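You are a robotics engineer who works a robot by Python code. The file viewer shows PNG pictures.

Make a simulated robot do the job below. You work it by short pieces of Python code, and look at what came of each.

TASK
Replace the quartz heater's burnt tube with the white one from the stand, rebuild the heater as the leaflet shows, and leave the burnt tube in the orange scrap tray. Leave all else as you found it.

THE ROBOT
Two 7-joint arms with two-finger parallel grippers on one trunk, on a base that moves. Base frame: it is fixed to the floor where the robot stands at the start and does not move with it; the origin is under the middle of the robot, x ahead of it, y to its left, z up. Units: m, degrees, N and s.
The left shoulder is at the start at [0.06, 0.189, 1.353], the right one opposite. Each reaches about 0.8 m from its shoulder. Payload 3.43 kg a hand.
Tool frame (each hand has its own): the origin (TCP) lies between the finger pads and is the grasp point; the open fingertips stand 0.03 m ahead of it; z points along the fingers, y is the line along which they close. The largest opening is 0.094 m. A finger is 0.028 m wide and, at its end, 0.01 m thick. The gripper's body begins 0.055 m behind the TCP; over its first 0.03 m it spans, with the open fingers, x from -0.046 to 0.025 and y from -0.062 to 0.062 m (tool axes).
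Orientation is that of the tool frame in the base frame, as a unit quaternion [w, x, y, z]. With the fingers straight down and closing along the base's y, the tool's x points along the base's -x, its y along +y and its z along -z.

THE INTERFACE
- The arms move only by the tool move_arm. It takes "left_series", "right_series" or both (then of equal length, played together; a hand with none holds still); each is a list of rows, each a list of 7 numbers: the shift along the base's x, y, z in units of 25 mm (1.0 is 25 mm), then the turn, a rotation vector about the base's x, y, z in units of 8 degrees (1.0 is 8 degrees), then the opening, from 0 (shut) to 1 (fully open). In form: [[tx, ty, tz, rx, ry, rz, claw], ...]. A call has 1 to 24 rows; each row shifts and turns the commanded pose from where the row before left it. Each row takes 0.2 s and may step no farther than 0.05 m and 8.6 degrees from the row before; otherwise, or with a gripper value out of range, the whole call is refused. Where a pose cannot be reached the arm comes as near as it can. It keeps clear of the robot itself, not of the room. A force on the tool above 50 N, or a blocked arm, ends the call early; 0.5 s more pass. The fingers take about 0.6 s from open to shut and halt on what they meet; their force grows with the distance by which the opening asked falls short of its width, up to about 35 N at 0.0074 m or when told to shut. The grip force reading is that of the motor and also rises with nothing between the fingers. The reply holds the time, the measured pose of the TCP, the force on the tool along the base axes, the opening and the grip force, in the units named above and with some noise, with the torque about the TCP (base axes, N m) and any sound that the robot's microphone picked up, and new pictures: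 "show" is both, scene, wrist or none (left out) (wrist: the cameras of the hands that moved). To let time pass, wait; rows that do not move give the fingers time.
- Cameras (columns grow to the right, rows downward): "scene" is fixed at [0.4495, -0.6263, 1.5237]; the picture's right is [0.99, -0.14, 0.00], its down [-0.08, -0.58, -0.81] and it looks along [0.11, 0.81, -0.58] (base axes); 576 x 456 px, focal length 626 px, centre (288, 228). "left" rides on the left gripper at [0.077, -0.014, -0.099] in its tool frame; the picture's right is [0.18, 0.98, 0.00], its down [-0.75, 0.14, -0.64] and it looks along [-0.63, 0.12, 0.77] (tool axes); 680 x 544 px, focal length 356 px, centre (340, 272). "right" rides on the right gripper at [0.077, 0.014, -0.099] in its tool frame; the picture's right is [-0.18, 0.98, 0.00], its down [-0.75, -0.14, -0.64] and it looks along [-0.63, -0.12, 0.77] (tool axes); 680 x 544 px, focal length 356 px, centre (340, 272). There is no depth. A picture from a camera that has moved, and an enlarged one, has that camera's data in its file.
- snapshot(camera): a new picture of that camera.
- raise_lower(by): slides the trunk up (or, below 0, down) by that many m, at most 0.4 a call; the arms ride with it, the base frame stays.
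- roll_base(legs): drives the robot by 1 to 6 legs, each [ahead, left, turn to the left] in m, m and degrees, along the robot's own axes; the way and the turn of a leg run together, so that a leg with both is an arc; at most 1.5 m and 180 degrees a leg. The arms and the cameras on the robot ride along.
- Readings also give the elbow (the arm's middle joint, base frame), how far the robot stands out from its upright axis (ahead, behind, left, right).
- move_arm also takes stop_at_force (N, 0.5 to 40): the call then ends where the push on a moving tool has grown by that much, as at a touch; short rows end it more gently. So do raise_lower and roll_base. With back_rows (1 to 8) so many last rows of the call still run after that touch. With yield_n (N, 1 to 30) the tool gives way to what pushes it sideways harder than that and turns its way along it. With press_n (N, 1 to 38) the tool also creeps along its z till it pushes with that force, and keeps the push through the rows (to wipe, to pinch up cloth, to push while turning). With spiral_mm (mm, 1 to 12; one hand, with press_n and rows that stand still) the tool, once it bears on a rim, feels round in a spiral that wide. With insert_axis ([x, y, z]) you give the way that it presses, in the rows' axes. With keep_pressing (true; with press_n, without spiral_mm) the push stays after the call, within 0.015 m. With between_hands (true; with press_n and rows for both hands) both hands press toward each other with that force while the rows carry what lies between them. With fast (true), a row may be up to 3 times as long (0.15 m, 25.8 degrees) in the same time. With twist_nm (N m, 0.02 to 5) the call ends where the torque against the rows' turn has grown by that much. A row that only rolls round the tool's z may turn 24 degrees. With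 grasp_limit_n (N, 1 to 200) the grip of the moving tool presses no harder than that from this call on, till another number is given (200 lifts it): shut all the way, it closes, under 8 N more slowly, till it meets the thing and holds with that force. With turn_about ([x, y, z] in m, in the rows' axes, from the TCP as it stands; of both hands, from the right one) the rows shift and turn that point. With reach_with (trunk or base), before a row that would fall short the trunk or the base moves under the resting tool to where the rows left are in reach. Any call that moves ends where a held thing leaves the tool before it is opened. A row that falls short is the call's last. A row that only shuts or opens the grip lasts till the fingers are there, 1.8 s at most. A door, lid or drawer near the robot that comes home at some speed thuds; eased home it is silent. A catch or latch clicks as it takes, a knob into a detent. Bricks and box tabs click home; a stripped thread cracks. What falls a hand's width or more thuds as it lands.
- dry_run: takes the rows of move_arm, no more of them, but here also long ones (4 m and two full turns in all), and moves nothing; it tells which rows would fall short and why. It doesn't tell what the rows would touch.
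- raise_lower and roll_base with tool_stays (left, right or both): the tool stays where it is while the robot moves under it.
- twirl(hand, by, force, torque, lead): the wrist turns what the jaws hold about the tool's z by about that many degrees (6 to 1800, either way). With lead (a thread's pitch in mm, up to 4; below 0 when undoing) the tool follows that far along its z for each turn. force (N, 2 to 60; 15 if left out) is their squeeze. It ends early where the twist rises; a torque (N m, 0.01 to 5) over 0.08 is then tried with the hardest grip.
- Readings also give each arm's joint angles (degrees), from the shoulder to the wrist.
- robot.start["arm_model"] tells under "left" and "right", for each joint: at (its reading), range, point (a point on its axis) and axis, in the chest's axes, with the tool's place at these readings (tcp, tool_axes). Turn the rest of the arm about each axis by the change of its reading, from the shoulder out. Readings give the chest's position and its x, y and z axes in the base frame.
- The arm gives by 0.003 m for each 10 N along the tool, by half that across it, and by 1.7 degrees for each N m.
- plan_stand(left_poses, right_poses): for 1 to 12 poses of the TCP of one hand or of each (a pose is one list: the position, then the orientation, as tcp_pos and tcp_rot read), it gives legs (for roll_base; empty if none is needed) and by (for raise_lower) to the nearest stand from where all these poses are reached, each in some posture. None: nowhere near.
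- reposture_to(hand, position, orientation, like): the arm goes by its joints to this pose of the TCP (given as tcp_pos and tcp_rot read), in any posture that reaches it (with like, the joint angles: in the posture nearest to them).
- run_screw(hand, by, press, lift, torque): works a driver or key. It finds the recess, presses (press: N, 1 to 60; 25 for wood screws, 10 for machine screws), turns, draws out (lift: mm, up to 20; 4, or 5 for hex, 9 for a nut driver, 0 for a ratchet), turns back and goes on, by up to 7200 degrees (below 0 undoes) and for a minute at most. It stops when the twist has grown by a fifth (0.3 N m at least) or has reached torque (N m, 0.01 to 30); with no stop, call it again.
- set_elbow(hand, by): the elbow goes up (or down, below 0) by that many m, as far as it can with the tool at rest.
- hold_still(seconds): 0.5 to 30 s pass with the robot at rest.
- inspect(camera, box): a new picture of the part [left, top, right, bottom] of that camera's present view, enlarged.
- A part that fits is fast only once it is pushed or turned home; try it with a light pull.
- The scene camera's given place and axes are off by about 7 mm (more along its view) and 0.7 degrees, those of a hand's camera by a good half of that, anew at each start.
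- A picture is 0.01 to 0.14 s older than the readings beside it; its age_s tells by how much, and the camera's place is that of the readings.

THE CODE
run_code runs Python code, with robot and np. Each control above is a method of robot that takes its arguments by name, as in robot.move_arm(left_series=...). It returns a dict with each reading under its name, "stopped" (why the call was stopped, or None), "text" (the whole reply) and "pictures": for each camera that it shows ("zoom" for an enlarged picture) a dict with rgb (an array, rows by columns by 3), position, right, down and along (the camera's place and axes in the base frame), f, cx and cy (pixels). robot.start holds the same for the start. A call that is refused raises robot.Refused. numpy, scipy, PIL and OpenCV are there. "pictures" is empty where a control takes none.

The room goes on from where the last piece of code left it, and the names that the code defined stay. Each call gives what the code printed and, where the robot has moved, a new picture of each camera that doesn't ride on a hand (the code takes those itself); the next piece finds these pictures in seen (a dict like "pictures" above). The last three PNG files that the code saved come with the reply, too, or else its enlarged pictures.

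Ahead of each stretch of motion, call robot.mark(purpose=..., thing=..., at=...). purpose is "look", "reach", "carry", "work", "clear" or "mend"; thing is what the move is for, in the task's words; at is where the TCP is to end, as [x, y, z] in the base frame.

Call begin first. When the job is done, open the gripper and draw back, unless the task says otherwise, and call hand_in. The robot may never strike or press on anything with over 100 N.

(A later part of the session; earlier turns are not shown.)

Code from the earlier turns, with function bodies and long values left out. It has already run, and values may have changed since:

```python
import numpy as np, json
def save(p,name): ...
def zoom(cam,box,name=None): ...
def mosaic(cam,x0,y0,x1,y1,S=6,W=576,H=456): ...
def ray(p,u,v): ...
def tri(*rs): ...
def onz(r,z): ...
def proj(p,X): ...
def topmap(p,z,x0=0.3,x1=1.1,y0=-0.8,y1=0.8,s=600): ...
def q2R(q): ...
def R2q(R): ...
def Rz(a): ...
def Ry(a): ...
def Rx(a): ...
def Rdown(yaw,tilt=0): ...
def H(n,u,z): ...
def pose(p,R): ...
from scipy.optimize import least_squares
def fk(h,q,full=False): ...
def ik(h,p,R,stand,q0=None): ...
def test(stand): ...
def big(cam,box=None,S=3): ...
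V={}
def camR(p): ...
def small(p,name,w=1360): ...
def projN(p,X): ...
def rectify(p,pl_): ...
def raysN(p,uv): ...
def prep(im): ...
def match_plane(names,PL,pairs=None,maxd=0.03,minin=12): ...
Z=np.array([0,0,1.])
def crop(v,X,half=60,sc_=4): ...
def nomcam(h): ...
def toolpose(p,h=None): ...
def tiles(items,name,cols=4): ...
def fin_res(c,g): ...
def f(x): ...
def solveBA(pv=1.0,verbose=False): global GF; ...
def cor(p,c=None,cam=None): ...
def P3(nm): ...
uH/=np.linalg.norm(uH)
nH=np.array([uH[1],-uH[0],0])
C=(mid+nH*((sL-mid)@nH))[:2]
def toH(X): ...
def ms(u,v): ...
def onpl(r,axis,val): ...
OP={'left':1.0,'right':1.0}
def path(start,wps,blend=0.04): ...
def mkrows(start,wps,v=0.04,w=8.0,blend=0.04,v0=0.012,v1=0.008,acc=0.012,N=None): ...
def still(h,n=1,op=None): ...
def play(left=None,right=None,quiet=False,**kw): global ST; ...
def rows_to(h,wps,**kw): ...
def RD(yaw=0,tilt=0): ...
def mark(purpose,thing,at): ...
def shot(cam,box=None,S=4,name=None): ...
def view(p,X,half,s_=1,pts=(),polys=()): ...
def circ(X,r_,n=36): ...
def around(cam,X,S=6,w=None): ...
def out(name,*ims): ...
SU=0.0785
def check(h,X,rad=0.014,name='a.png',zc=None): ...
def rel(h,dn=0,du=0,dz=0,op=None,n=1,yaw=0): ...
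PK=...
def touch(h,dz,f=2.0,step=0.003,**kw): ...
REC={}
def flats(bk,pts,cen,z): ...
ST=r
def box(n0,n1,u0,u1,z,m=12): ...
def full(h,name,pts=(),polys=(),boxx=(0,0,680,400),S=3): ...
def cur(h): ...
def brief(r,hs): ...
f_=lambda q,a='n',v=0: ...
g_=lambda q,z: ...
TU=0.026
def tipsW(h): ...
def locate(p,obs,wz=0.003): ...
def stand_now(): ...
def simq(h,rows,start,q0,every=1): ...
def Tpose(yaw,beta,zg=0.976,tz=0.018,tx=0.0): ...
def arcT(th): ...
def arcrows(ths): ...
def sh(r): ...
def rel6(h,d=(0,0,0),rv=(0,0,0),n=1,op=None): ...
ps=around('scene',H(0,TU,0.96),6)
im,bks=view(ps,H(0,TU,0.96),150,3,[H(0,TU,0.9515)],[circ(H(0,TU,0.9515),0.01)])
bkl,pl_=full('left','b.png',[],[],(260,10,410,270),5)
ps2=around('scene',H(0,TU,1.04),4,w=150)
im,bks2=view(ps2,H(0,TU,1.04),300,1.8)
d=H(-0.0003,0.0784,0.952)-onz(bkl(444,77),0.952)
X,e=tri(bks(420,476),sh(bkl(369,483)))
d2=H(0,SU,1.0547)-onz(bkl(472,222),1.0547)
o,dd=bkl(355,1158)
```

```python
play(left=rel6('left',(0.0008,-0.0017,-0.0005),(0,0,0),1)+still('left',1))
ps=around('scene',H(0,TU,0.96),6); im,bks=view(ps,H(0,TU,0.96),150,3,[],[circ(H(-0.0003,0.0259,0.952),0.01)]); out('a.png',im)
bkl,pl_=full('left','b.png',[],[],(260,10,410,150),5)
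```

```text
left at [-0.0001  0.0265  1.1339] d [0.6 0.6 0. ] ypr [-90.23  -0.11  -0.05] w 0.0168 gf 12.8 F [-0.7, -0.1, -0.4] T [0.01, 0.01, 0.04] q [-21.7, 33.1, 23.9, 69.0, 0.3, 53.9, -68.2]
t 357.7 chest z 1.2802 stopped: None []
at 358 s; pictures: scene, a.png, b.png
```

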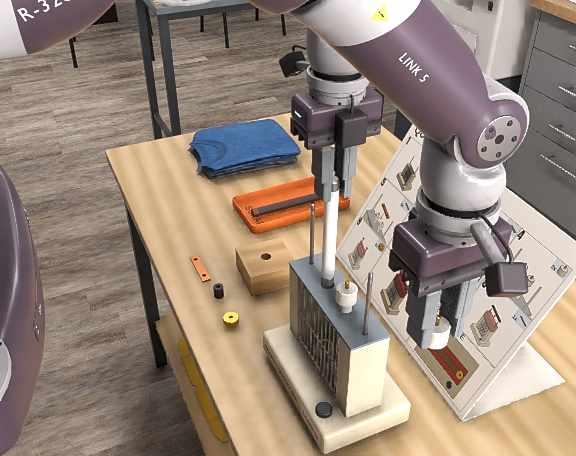

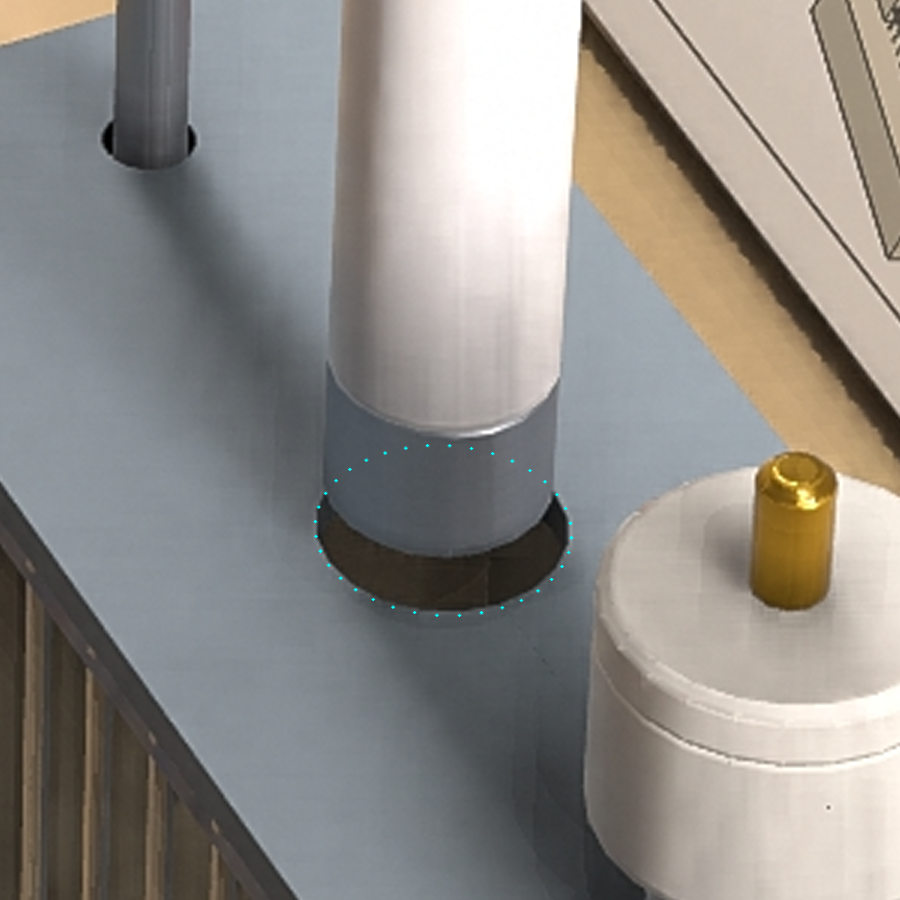

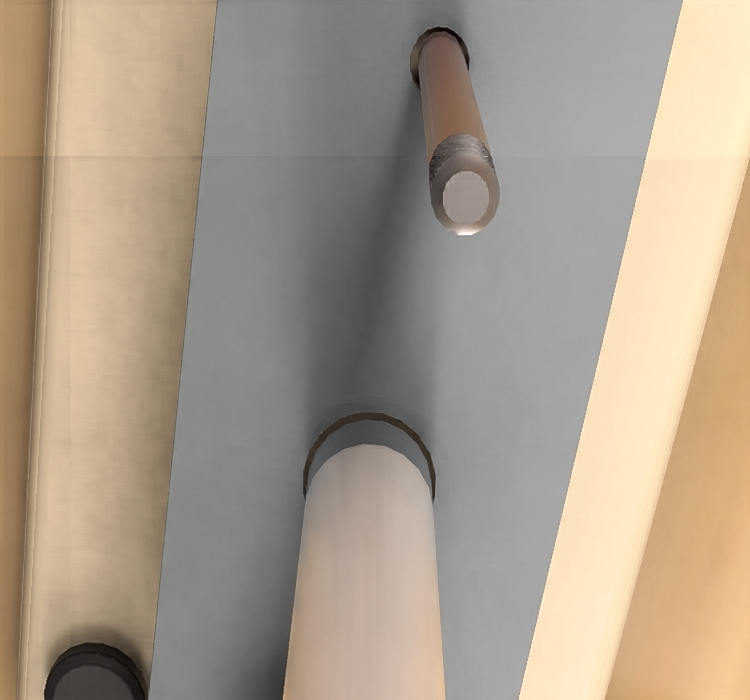

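```python
r=play(left=rel('left',0,0,-0.008,None,2)+rel('left',0,0,-0.138,None,22),stop_at_force=3)
bk,bk2=check('left',H(0,TU,0.9838),0.009)
```

```text
left at [-0.0008  0.0267  0.9929] d [1.2 0.3 0.7] ypr [-90.25  -0.45   0.35] w 0.0167 gf 11.7 F [1.3, -0.9, -0.3] T [0.0, -0.05, 0.01] q [-21.8, 47.7, 29.6, 64.2, 0.5, 37.9, -68.4]
t 364.3 chest z 1.2802 stopped: stopped in row 24 (left hand): the force on the tool changed by as much as was asked; the commanded pose now lies on the row's line, as far along as the tool got []
axis at [0.0004 0.0269 0.9838]
at 364 s; pictures: scene, a.png
```

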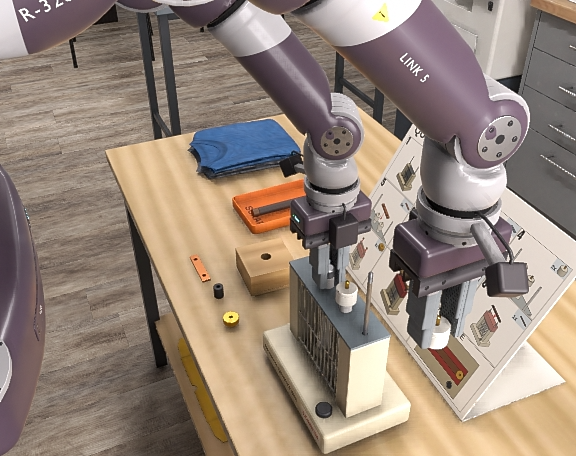

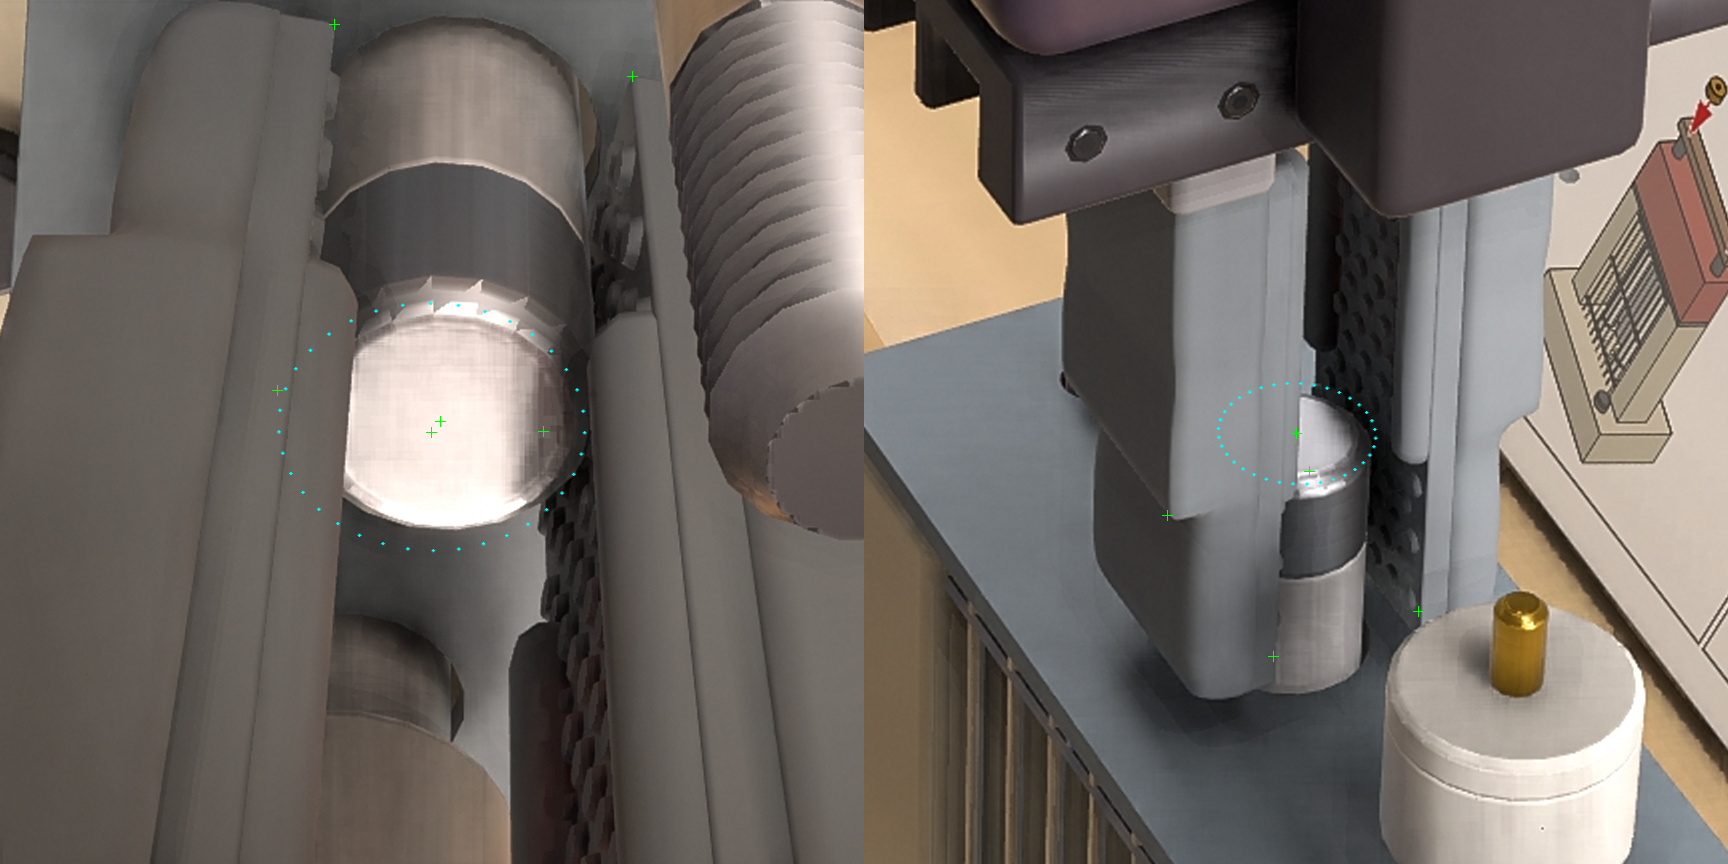

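```python
mark('clear','white tube',H(0,TU,1.11))
play(left=still('left',2,0.32),quiet=True)
t,R=cur('left'); h0=toH(t); hp=toH(REC['link'][0])
mark('carry','cap',H(0,TU,1.006))
rl=mkrows((t,R,0.32),[(H(h0[0],h0[1],1.115),None),(H(-0.03,0.14,1.115),RD(-90)),(H(-0.095,0.33,1.0),RD(-90)),(H(hp[0],hp[1],0.88),RD(-90),0.28),(H(hp[0],hp[1],0.804),RD(-90),0.28)],blend=[0.03,0.05,0.06,0.04],v=0.042,v0=0.008)
c0=toH(REC['cap0'][0])
rr=still('right',7)+rows_to('right',[(H(c0[0],c0[1],1.118),RD(90)),(H(c0[0],c0[1],1.029),RD(90))],blend=0.03,v=0.038,v1=0.005)
print(len(rl),len(rr))
play(left=rl,right=rr)
ps=around('scene',H(0,TU,0.985),6); im,bks=view(ps,H(0,TU,0.985),150,3,[H(0,TU,0.9838)],[circ(H(0,TU,0.9838),0.009)]); out('a.png',im)
bkr,pr_=full('right','b.png',[H(0,TU,0.9838),H(0,-TU,0.999)],[circ(H(-0.0003,0.0259,0.952),0.01)],(240,20,440,300),4)
bkl,pl_=full('left','c.png',[],[],(240,100,440,340),4)
```

```text
18 18
left at [-0.0984  0.3498  0.8043] d [0.7 0.7 0.7] ypr [-89.67  -0.24  -0.22] w 0.026 gf 0.2 F [-0.9, -0.1, -0.4] T [0.01, 0.0, -0.02] q [22.6, 63.4, 42.2, 63.0, 0.7, 11.6, -112.5]
right at [-0.0011  0.0263  1.0293] d [-0.  -1.2  0.8] ypr [90.2   0.04 -0.11] w 0.0274 gf 20.3 F [-0.1, 0.6, -0.3] T [0.01, -0.03, 0.0] q [-24.2, 43.0, 30.4, 61.7, -0.1, 44.7, -66.4]
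t 369.8 chest z 1.2736 stopped: None []
at 370 s; pictures: scene, a.png, b.png, c.png
```

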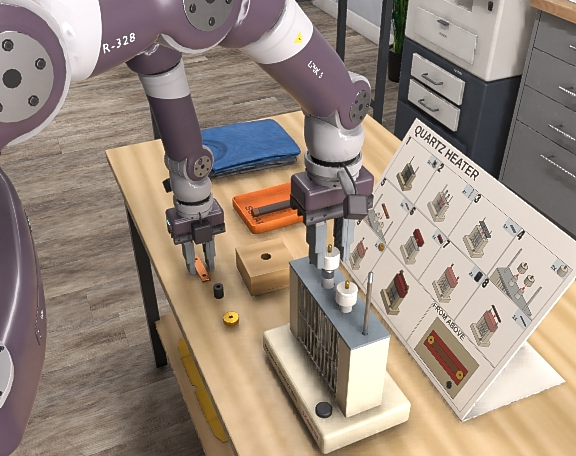

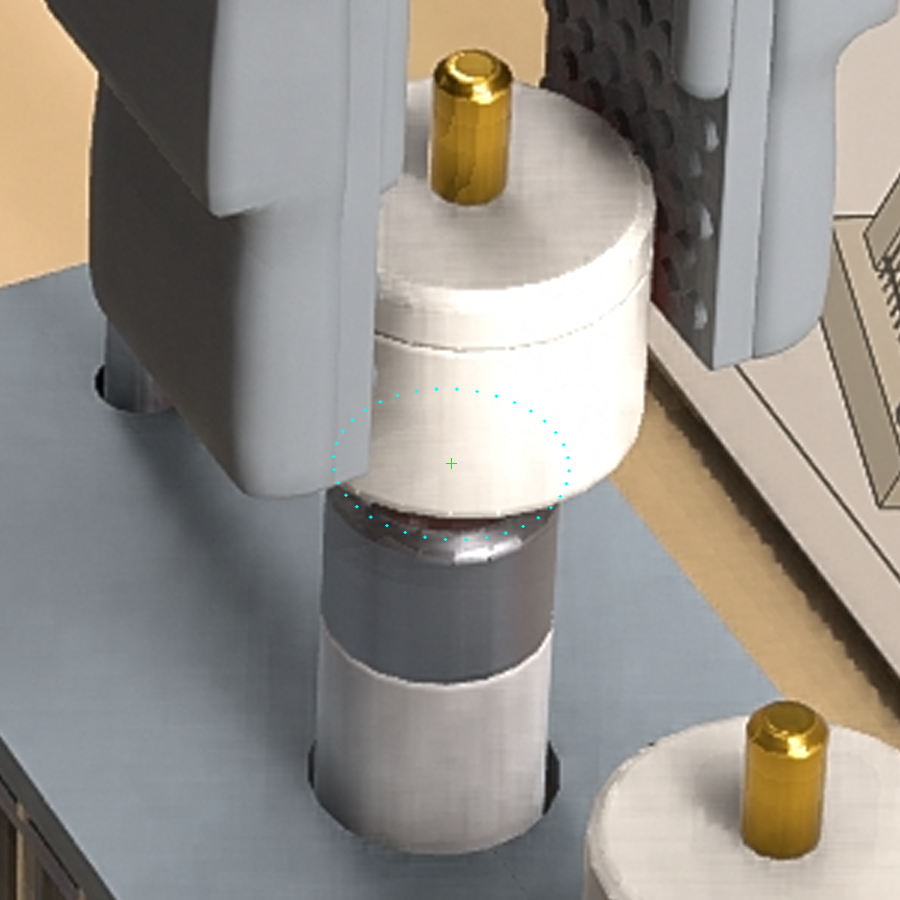

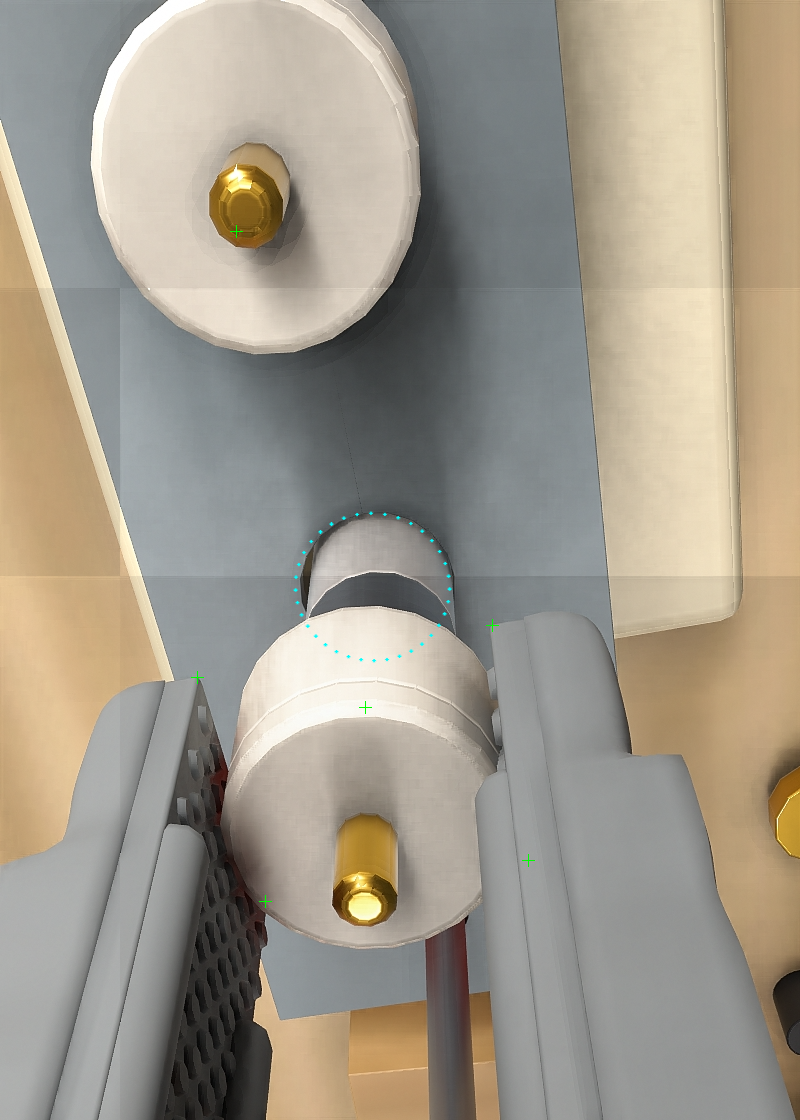

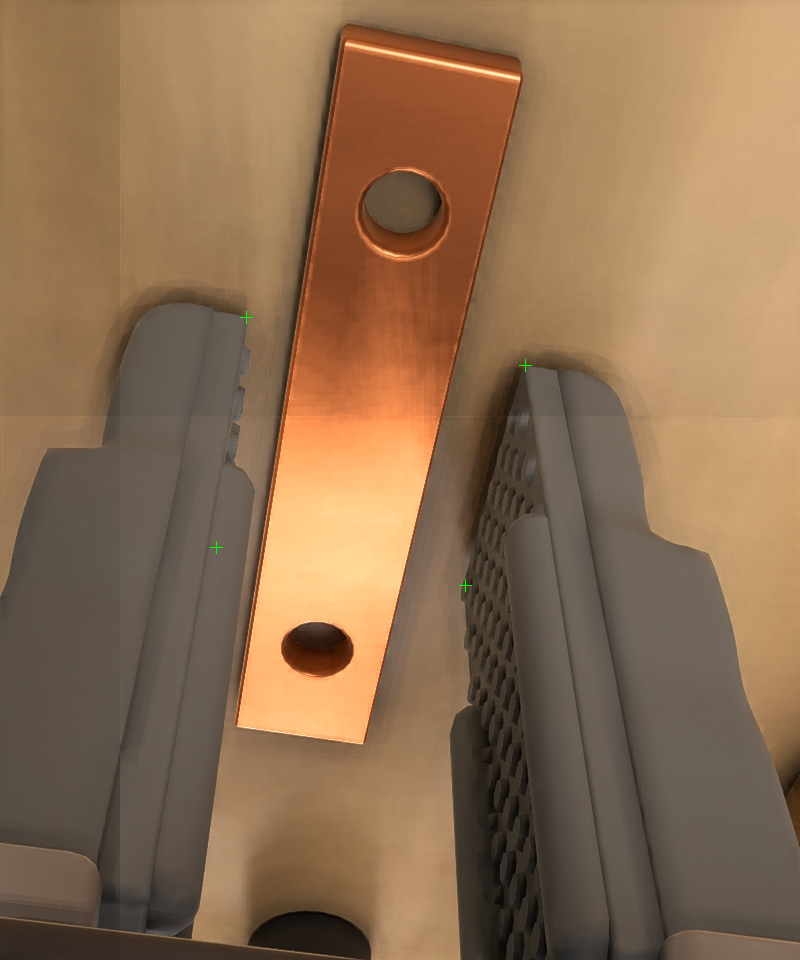

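```python
d=H(-0.0003,0.0259,0.952)-onz(bkr(377,587),0.952); print(toH(np.r_[C,0]+d))
pin,e=tri(bks(472,63),sh(bkr(365,906))); print('pin',toH(pin),e)
tb,e=tri(bks(437,609),sh(bkr(381,645))); print('tube',toH(tb),e)
print('pin R',toH(tri(bks(787,717),sh(bkr(243,210)))[0]))
```

```text
[0.0007 0.0001 0.    ]
pin [-0.0002  0.0254  1.0231] [0.1, 0.1]
tube [-0.0011  0.0254  0.97  ] [0.1, 0.1]
pin R [-0.0007 -0.0274  1.0008]
at 370 s; pictures: none, as the robot has not moved
```

```python
r=play(right=rel('right',-0.0006,0,-0.004,None,1)+rel('right',0,0,-0.025,None,6),stop_at_force=2.5)
ps=around('scene',H(0,TU,0.985),6); im,bks=view(ps,H(0,TU,0.985),150,3,[H(0,TU,0.999),H(0,-TU,0.999)],[]); out('a.png',im)
def link_in_tool(p,px):
    q=cor(p); t,R=toolpose(p)
    M=[np.array(m) for m in([0.026,0,0],[-0.026,0,0],[0.04,-0.008,0],[0.04,0.008,0],[-0.04,0.008,0],[-0.04,-0.008,0])]
    def f(x): return np.concatenate([projN(q,t+R@(x[:3]+Rz(x[3])@m))-uv for m,uv in zip(M,px) if uv is not None])
    s=least_squares(f,[0,0,0.026,0],x_scale=[.001,.001,.001,1]); print(s.x,np.round(s.fun,1)); return s.x
x_now=link_in_tool(pl_,[(403,214),(317,649),(343,43),(521,80),(364,743),(237,726)])
x_old=link_in_tool(V['link1'],[(413,240),None,(354,66),(534,103),(371,770),None])
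```

```text
right at [-0.0024  0.0259  1.0052] d [ 0.1 -1.2  0.4] ypr [90.21  0.01 -0.07] w 0.0274 gf 20.5 F [0.0, 0.3, 0.2] T [0.02, 0.02, 0.04] q [-24.2, 45.7, 31.0, 60.7, -0.1, 42.5, -66.4]
t 371.8 chest z 1.2735 stopped: stopped in row 7 (right hand): the force on the tool changed by as much as was asked; the commanded pose now lies on the row's line, as far along as the tool got []
[ 0.0004 -0.0009  0.0301 -0.0695] [-0.5  2.2  0.9 -2.3 -1.   0.1  1.4 -1.   1.   0.8 -1.7 -0. ]
[-0.0002  0.0001  0.0264  0.0669] [-0.2  0.7 -1.6  0.2  1.9 -0.2 -0.1 -0.9]
at 372 s; pictures: scene, a.png
```

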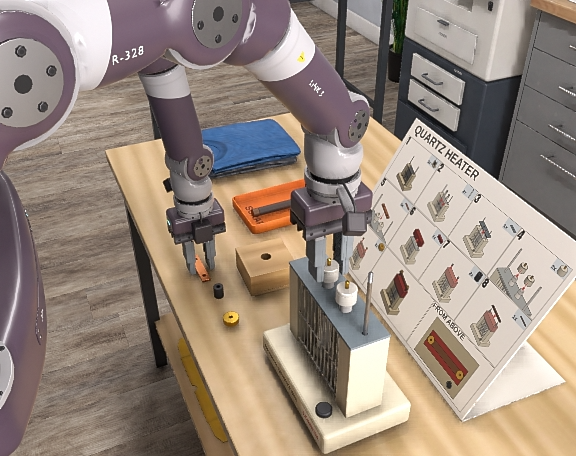

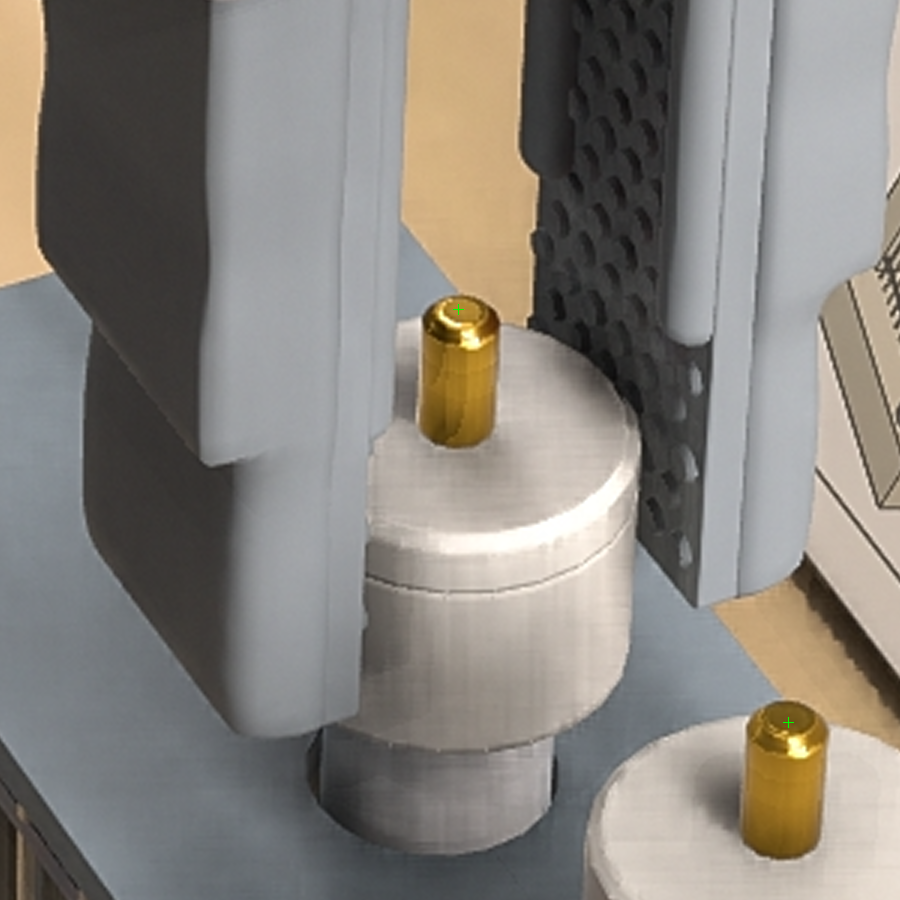

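```python
mark('reach','link',H(*PK['link'],0.801))
play(right=still('right',4,0.43),left=rel('left',-0.0007,0.0003,-0.0033,0.25,2)+still('left',2,0.25),quiet=True)
bkl,pl_=full('left','c.png',[],[],(240,100,440,340),4); brief(ST,['left'])
ps=around('scene',H(0,0,0.985),6); im,bks=view(ps,H(0,0,0.985),200,2.5,[H(0,TU,0.999),H(0,-TU,0.999)],[]); out('a.png',im)
```

```text
left at [-0.0997  0.3494  0.8011] d [-0.5  0.3  1.1] ypr [-89.66  -0.46  -0.38] w 0.0238 gf 0.1 F [-0.8, -0.5, -0.7] T [-0.01, -0.02, -0.02] q [22.7, 64.2, 41.9, 62.4, 1.1, 11.9, -113.0]
t 373.3 chest z 1.2736 stopped: None []
at 373 s; pictures: scene, c.png, a.png
```

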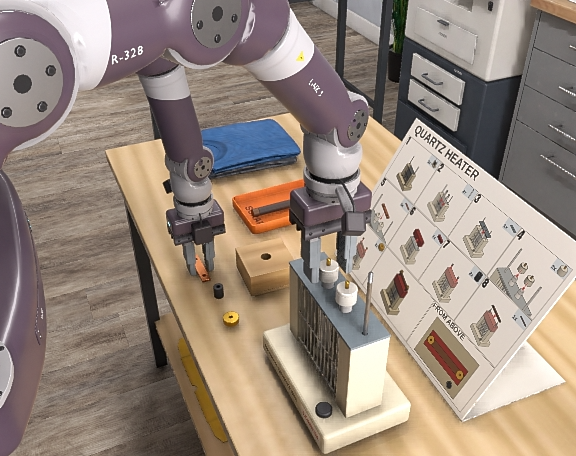

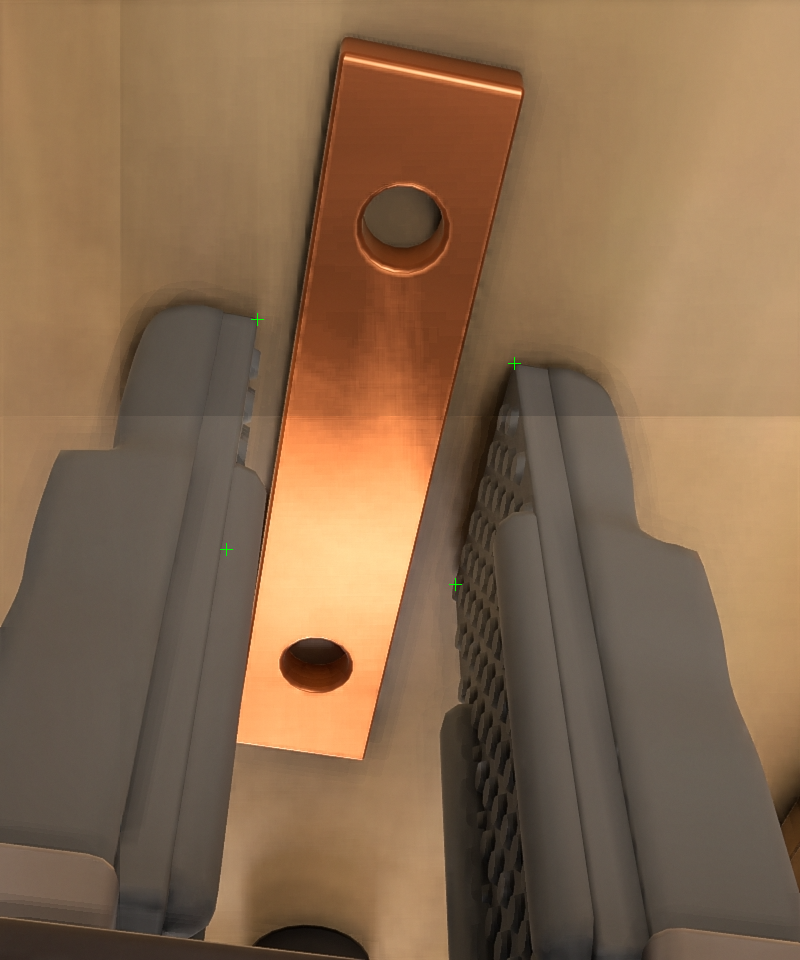

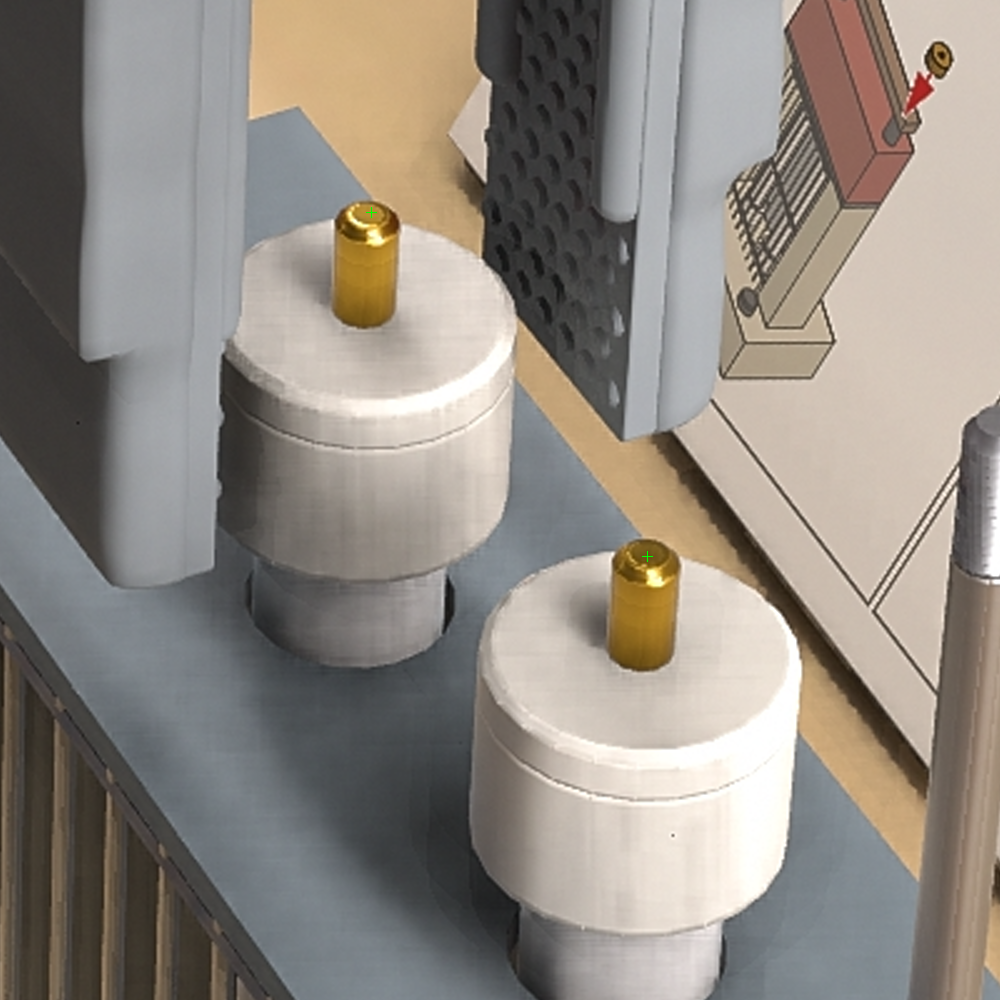

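```python
play(left=still('left',3,0.0),grasp_limit_n=12)
if ST['left_gripper_width']>0.013:
    mark('carry','link',H(0,0,1.019))
    t,R=cur('left'); h0=toH(t)
    rl=mkrows((t,R,0),[(H(h0[0],h0[1],0.89),RD(-90)),(H(-0.10,0.30,1.05),RD(-90)),(H(-0.07,0.02,1.085),RD(-90)),(H(-0.001,0.0008,1.065),RD(-90)),(H(-0.001,0.0008,1.035),RD(-90))],blend=[0.04,0.07,0.035,0.015],v=0.04,v0=0.008,v1=0.005)
    t,R=cur('right'); h0=toH(t); hp=toH(REC['hood'][0])
    rr=mkrows((t,R,OP['right']),[(H(h0[0],h0[1],1.115),None),(H(-0.01,-0.20,1.11),RD(90),0.78),(H(hp[0],hp[1],0.98),RD(90)),(H(hp[0],hp[1],hp[2]),RD(90),0.78)],blend=[0.03,0.07,0.06],v=0.042,v0=0.008)
    print(len(rl),len(rr))
    play(left=rl,right=rr)
bkl,pl_=full('left','a.png',[H(0,TU,0.999),H(0,-TU,0.999)],[],(240,60,440,340),4)
bkr,pr_=full('right','b.png',[],[],(60,0,620,400),2)
ps=around('scene',H(0,0,0.995),6); im,bks=view(ps,H(0,0,0.995),200,2,[H(0,TU,0.999),H(0,-TU,0.999)],[]); out('c.png',im)
```

```text
left at [-0.0998  0.35    0.8014] d [0.7 1.  0.5] ypr [-89.67  -0.45  -0.27] w 0.0156 gf 10.6 F [0.1, -0.5, 1.3] T [0.03, 0.06, -0.01] q [22.7, 64.1, 42.0, 62.6, 1.1, 11.5, -113.1]
t 374.9 chest z 1.2736 stopped: None []
18 19
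left at [-0.0009  0.0019  1.0338] d [ 0.3  1.1 -0. ] ypr [-90.14   0.13  -0.05] w 0.0156 gf 10.4 F [0.8, 0.9, -0.2] T [0.01, -0.02, -0.01] q [-24.6, 44.6, 25.7, 64.8, -0.2, 44.8, -65.0]
right at [-0.0166 -0.3504  0.8347] d [ 0.1 -0.5  0.8] ypr [89.89  0.02 -0.17] w 0.0732 gf 0.1 F [0.3, -0.1, -0.5] T [0.0, 0.01, 0.02] q [22.2, 71.4, 30.5, 47.8, 0.1, 30.0, -112.6]
t 379.8 chest z 1.2744 stopped: None []
at 380 s; pictures: scene, a.png, b.png, c.png
```

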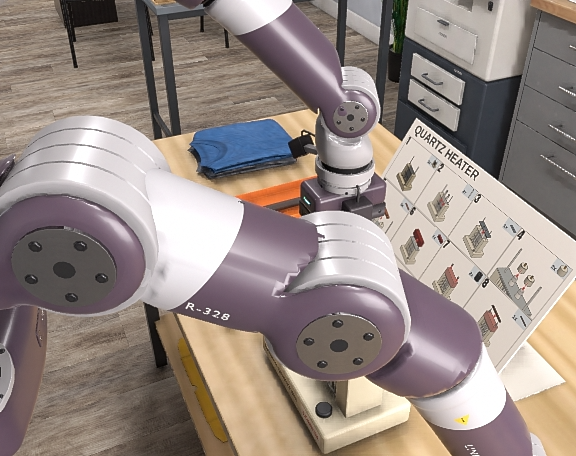

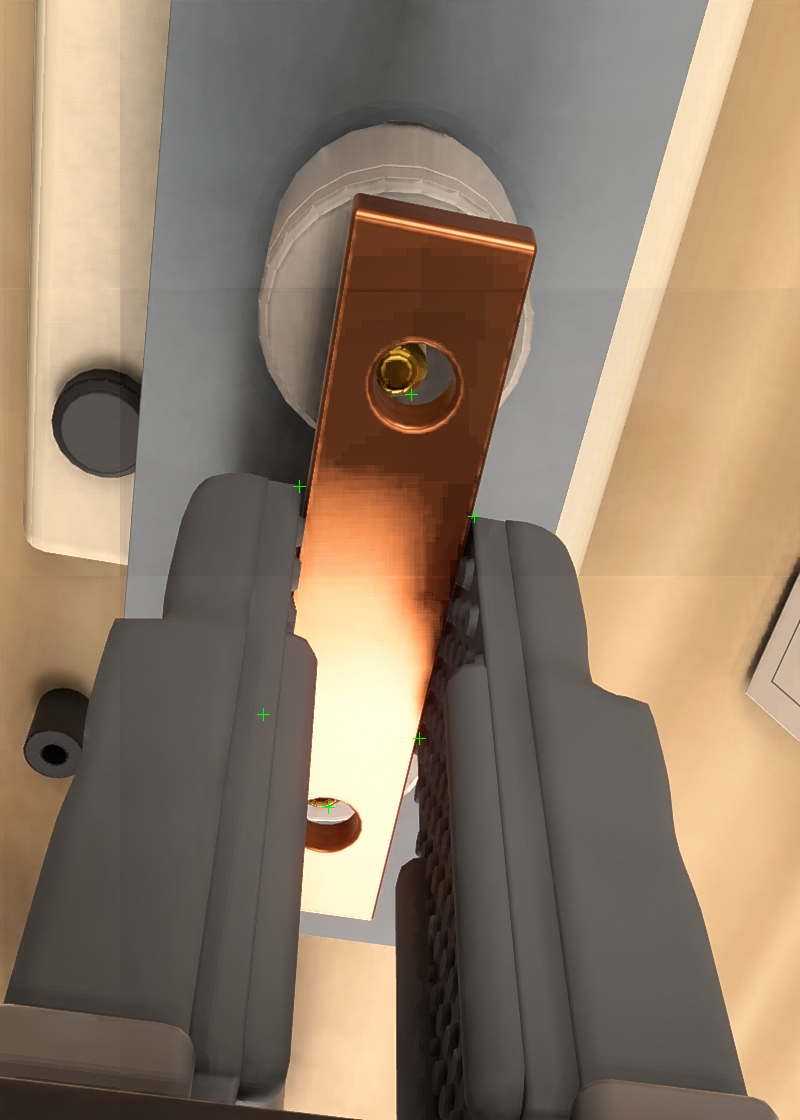

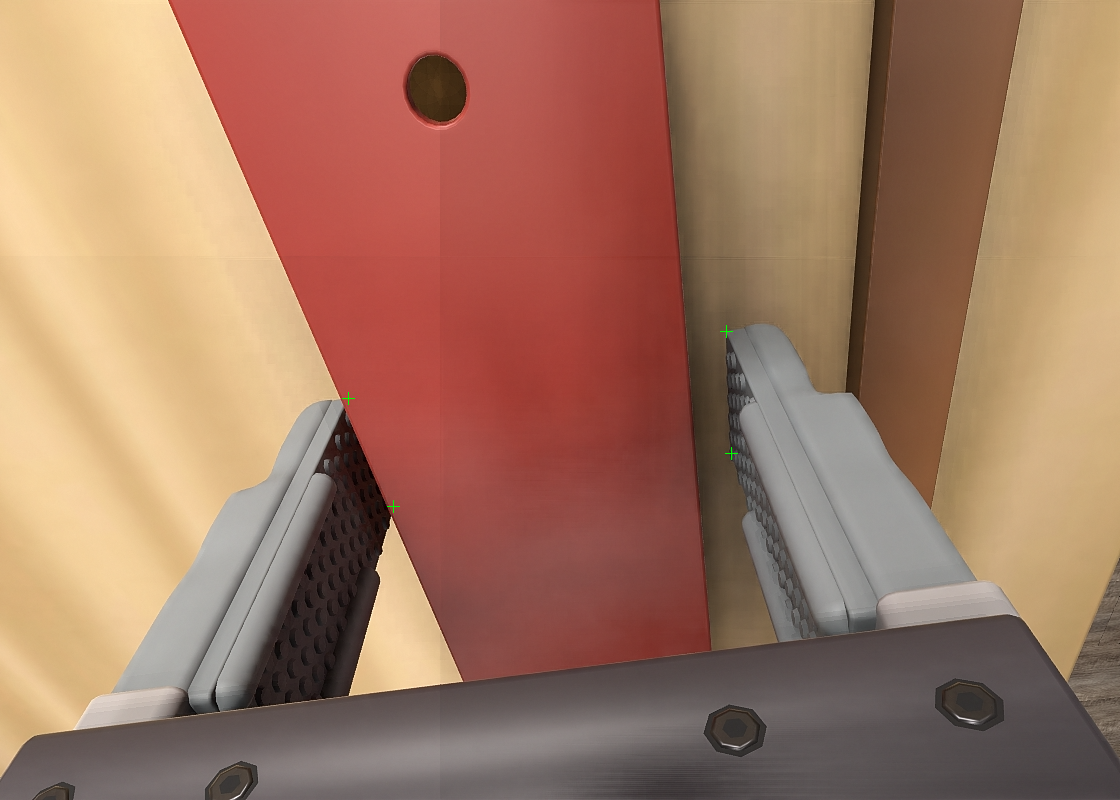

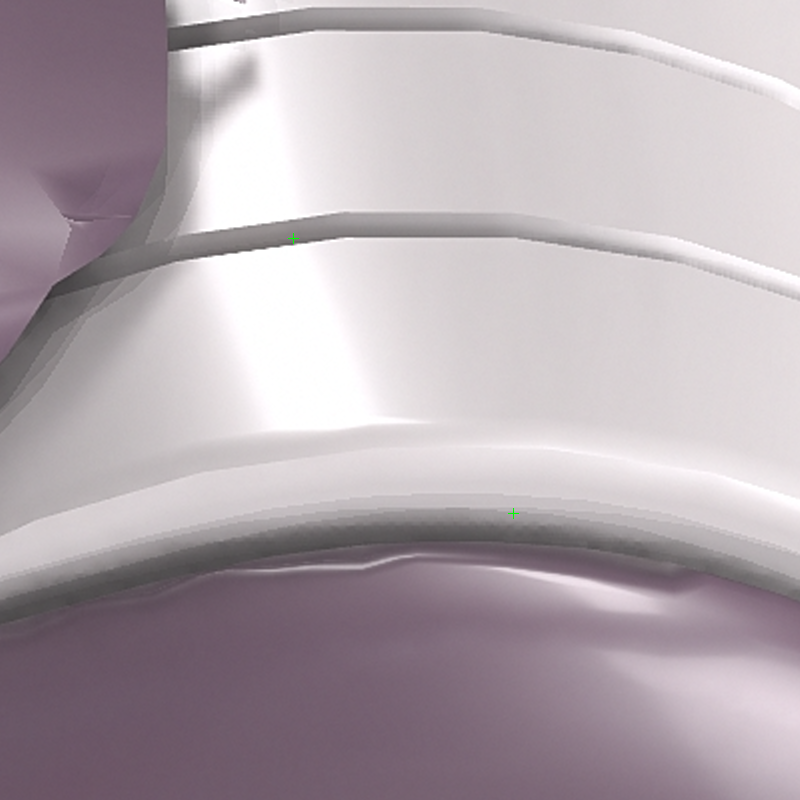

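```python
t,R=toolpose(pl_)
x=link_in_tool(pl_,[(415,385),(327,824),(356,211),(535,249),(372,919),None])
zt=t[2]-x[2]; print('link top',zt,'hole',toH(onz(bkl(415,385),zt)),'pin',toH(onz(bkl(397,371),0.9993)),'holeR',toH(onz(bkl(327,824),zt)),'pinR~',toH(onz(bkl(321,785),0.9993)))
```

```text
[ 0.0008  0.0001  0.027  -0.0142] [-0.5  2.1 -1.2 -2.2 -2.   0.4  2.7 -1.   1.   0.4]
link top 1.006757735562484 hole [-0.0005  0.03    1.0068] pin [-0.0018  0.0281  0.9993] holeR [-0.0004 -0.0224  1.0068] pinR~ [-0.0014 -0.0227  0.9993]
at 380 s; pictures: none, as the robot has not moved
```

```python
r=play(left=rel('left',-0.001,-0.0011,-0.0012,None,1)+rel('left',0,0,-0.018,None,6),stop_at_force=2.0)
bkl,pl_=full('left','a.png',[H(0,TU,0.999),H(0,-TU,0.999)],[],(240,60,440,340),4)
```

```text
left at [-0.0006 -0.0005  1.021 ] d [0.3 0.6 0. ] ypr [-90.22   0.12  -0.09] w 0.0156 gf 10.4 F [-0.3, 0.3, 0.2] T [-0.05, 0.01, 0.02] q [-24.8, 46.3, 26.0, 64.0, -0.1, 43.7, -64.9]
t 381.7 chest z 1.2744 stopped: stopped in row 7 (left hand): the force on the tool changed by as much as was asked; the commanded pose now lies on the row's line, as far along as the tool got []
at 382 s; pictures: scene, a.png
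```

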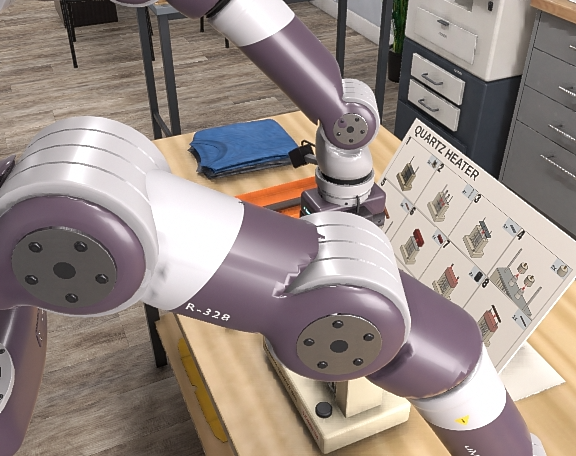

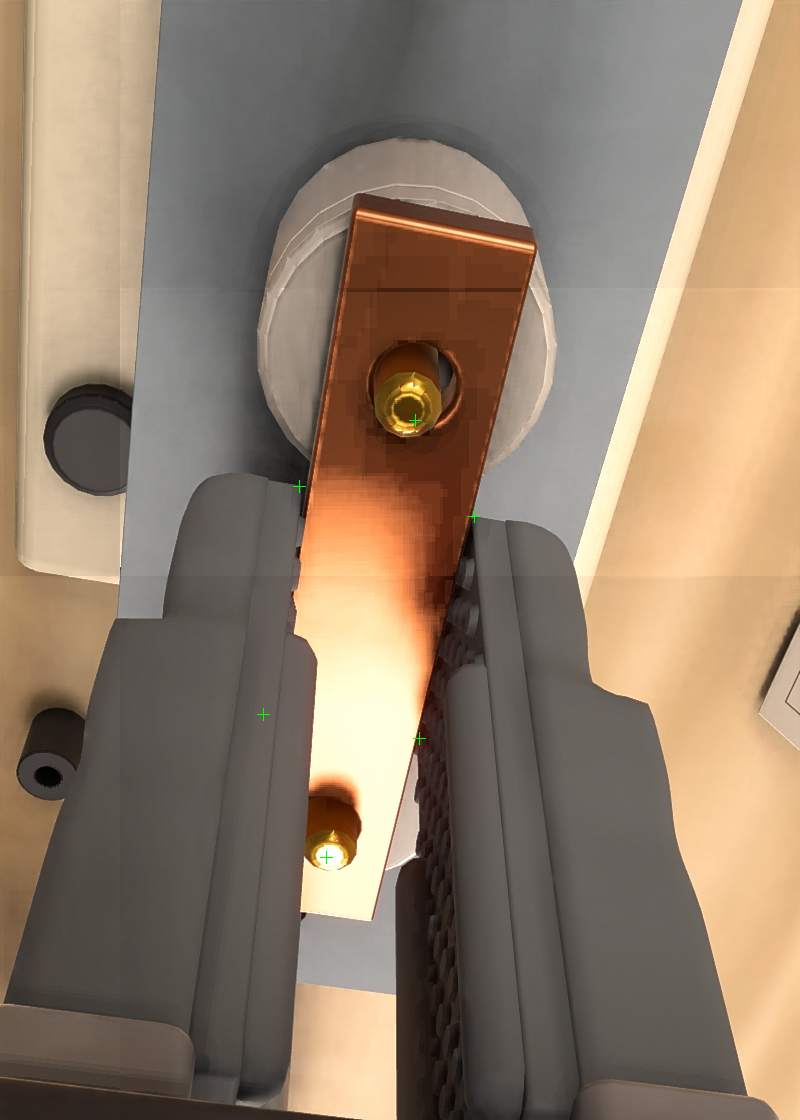

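```python
mark('reach','hood',H(*PK['hood'],0.835))
play(left=still('left',4,0.28),right=rel('right',0.001,0,0,0.64,1)+still('right',3,0.0),grasp_limit_n=20)
bkl,pl_=full('left','a.png',[H(0,TU,0.999),H(0,-TU,0.999)],[],(240,60,440,340),4)
bkr,pr_=full('right','b.png',[],[],(60,0,620,400),2)
```

```text
left at [-0.0012 -0.0007  1.0212] d [ 0.2  0.7 -0.1] ypr [-90.22   0.19  -0.16] w 0.0262 gf 0.1 F [0.5, -0.3, -0.6] T [0.01, 0.0, 0.03] q [-24.8, 46.3, 26.0, 64.0, -0.1, 43.7, -64.8]
right at [-0.0164 -0.3491  0.8345] d [-0.6 -0.8 -0. ] ypr [89.92 -0.08 -0.17] w 0.0577 gf 17.3 F [0.9, 0.6, 1.4] T [0.07, 0.11, -0.02] q [22.1, 71.6, 30.4, 47.6, 0.3, 30.2, -112.7]
t 383.1 chest z 1.2744 stopped: None []
at 383 s; pictures: scene, a.png, b.png
```

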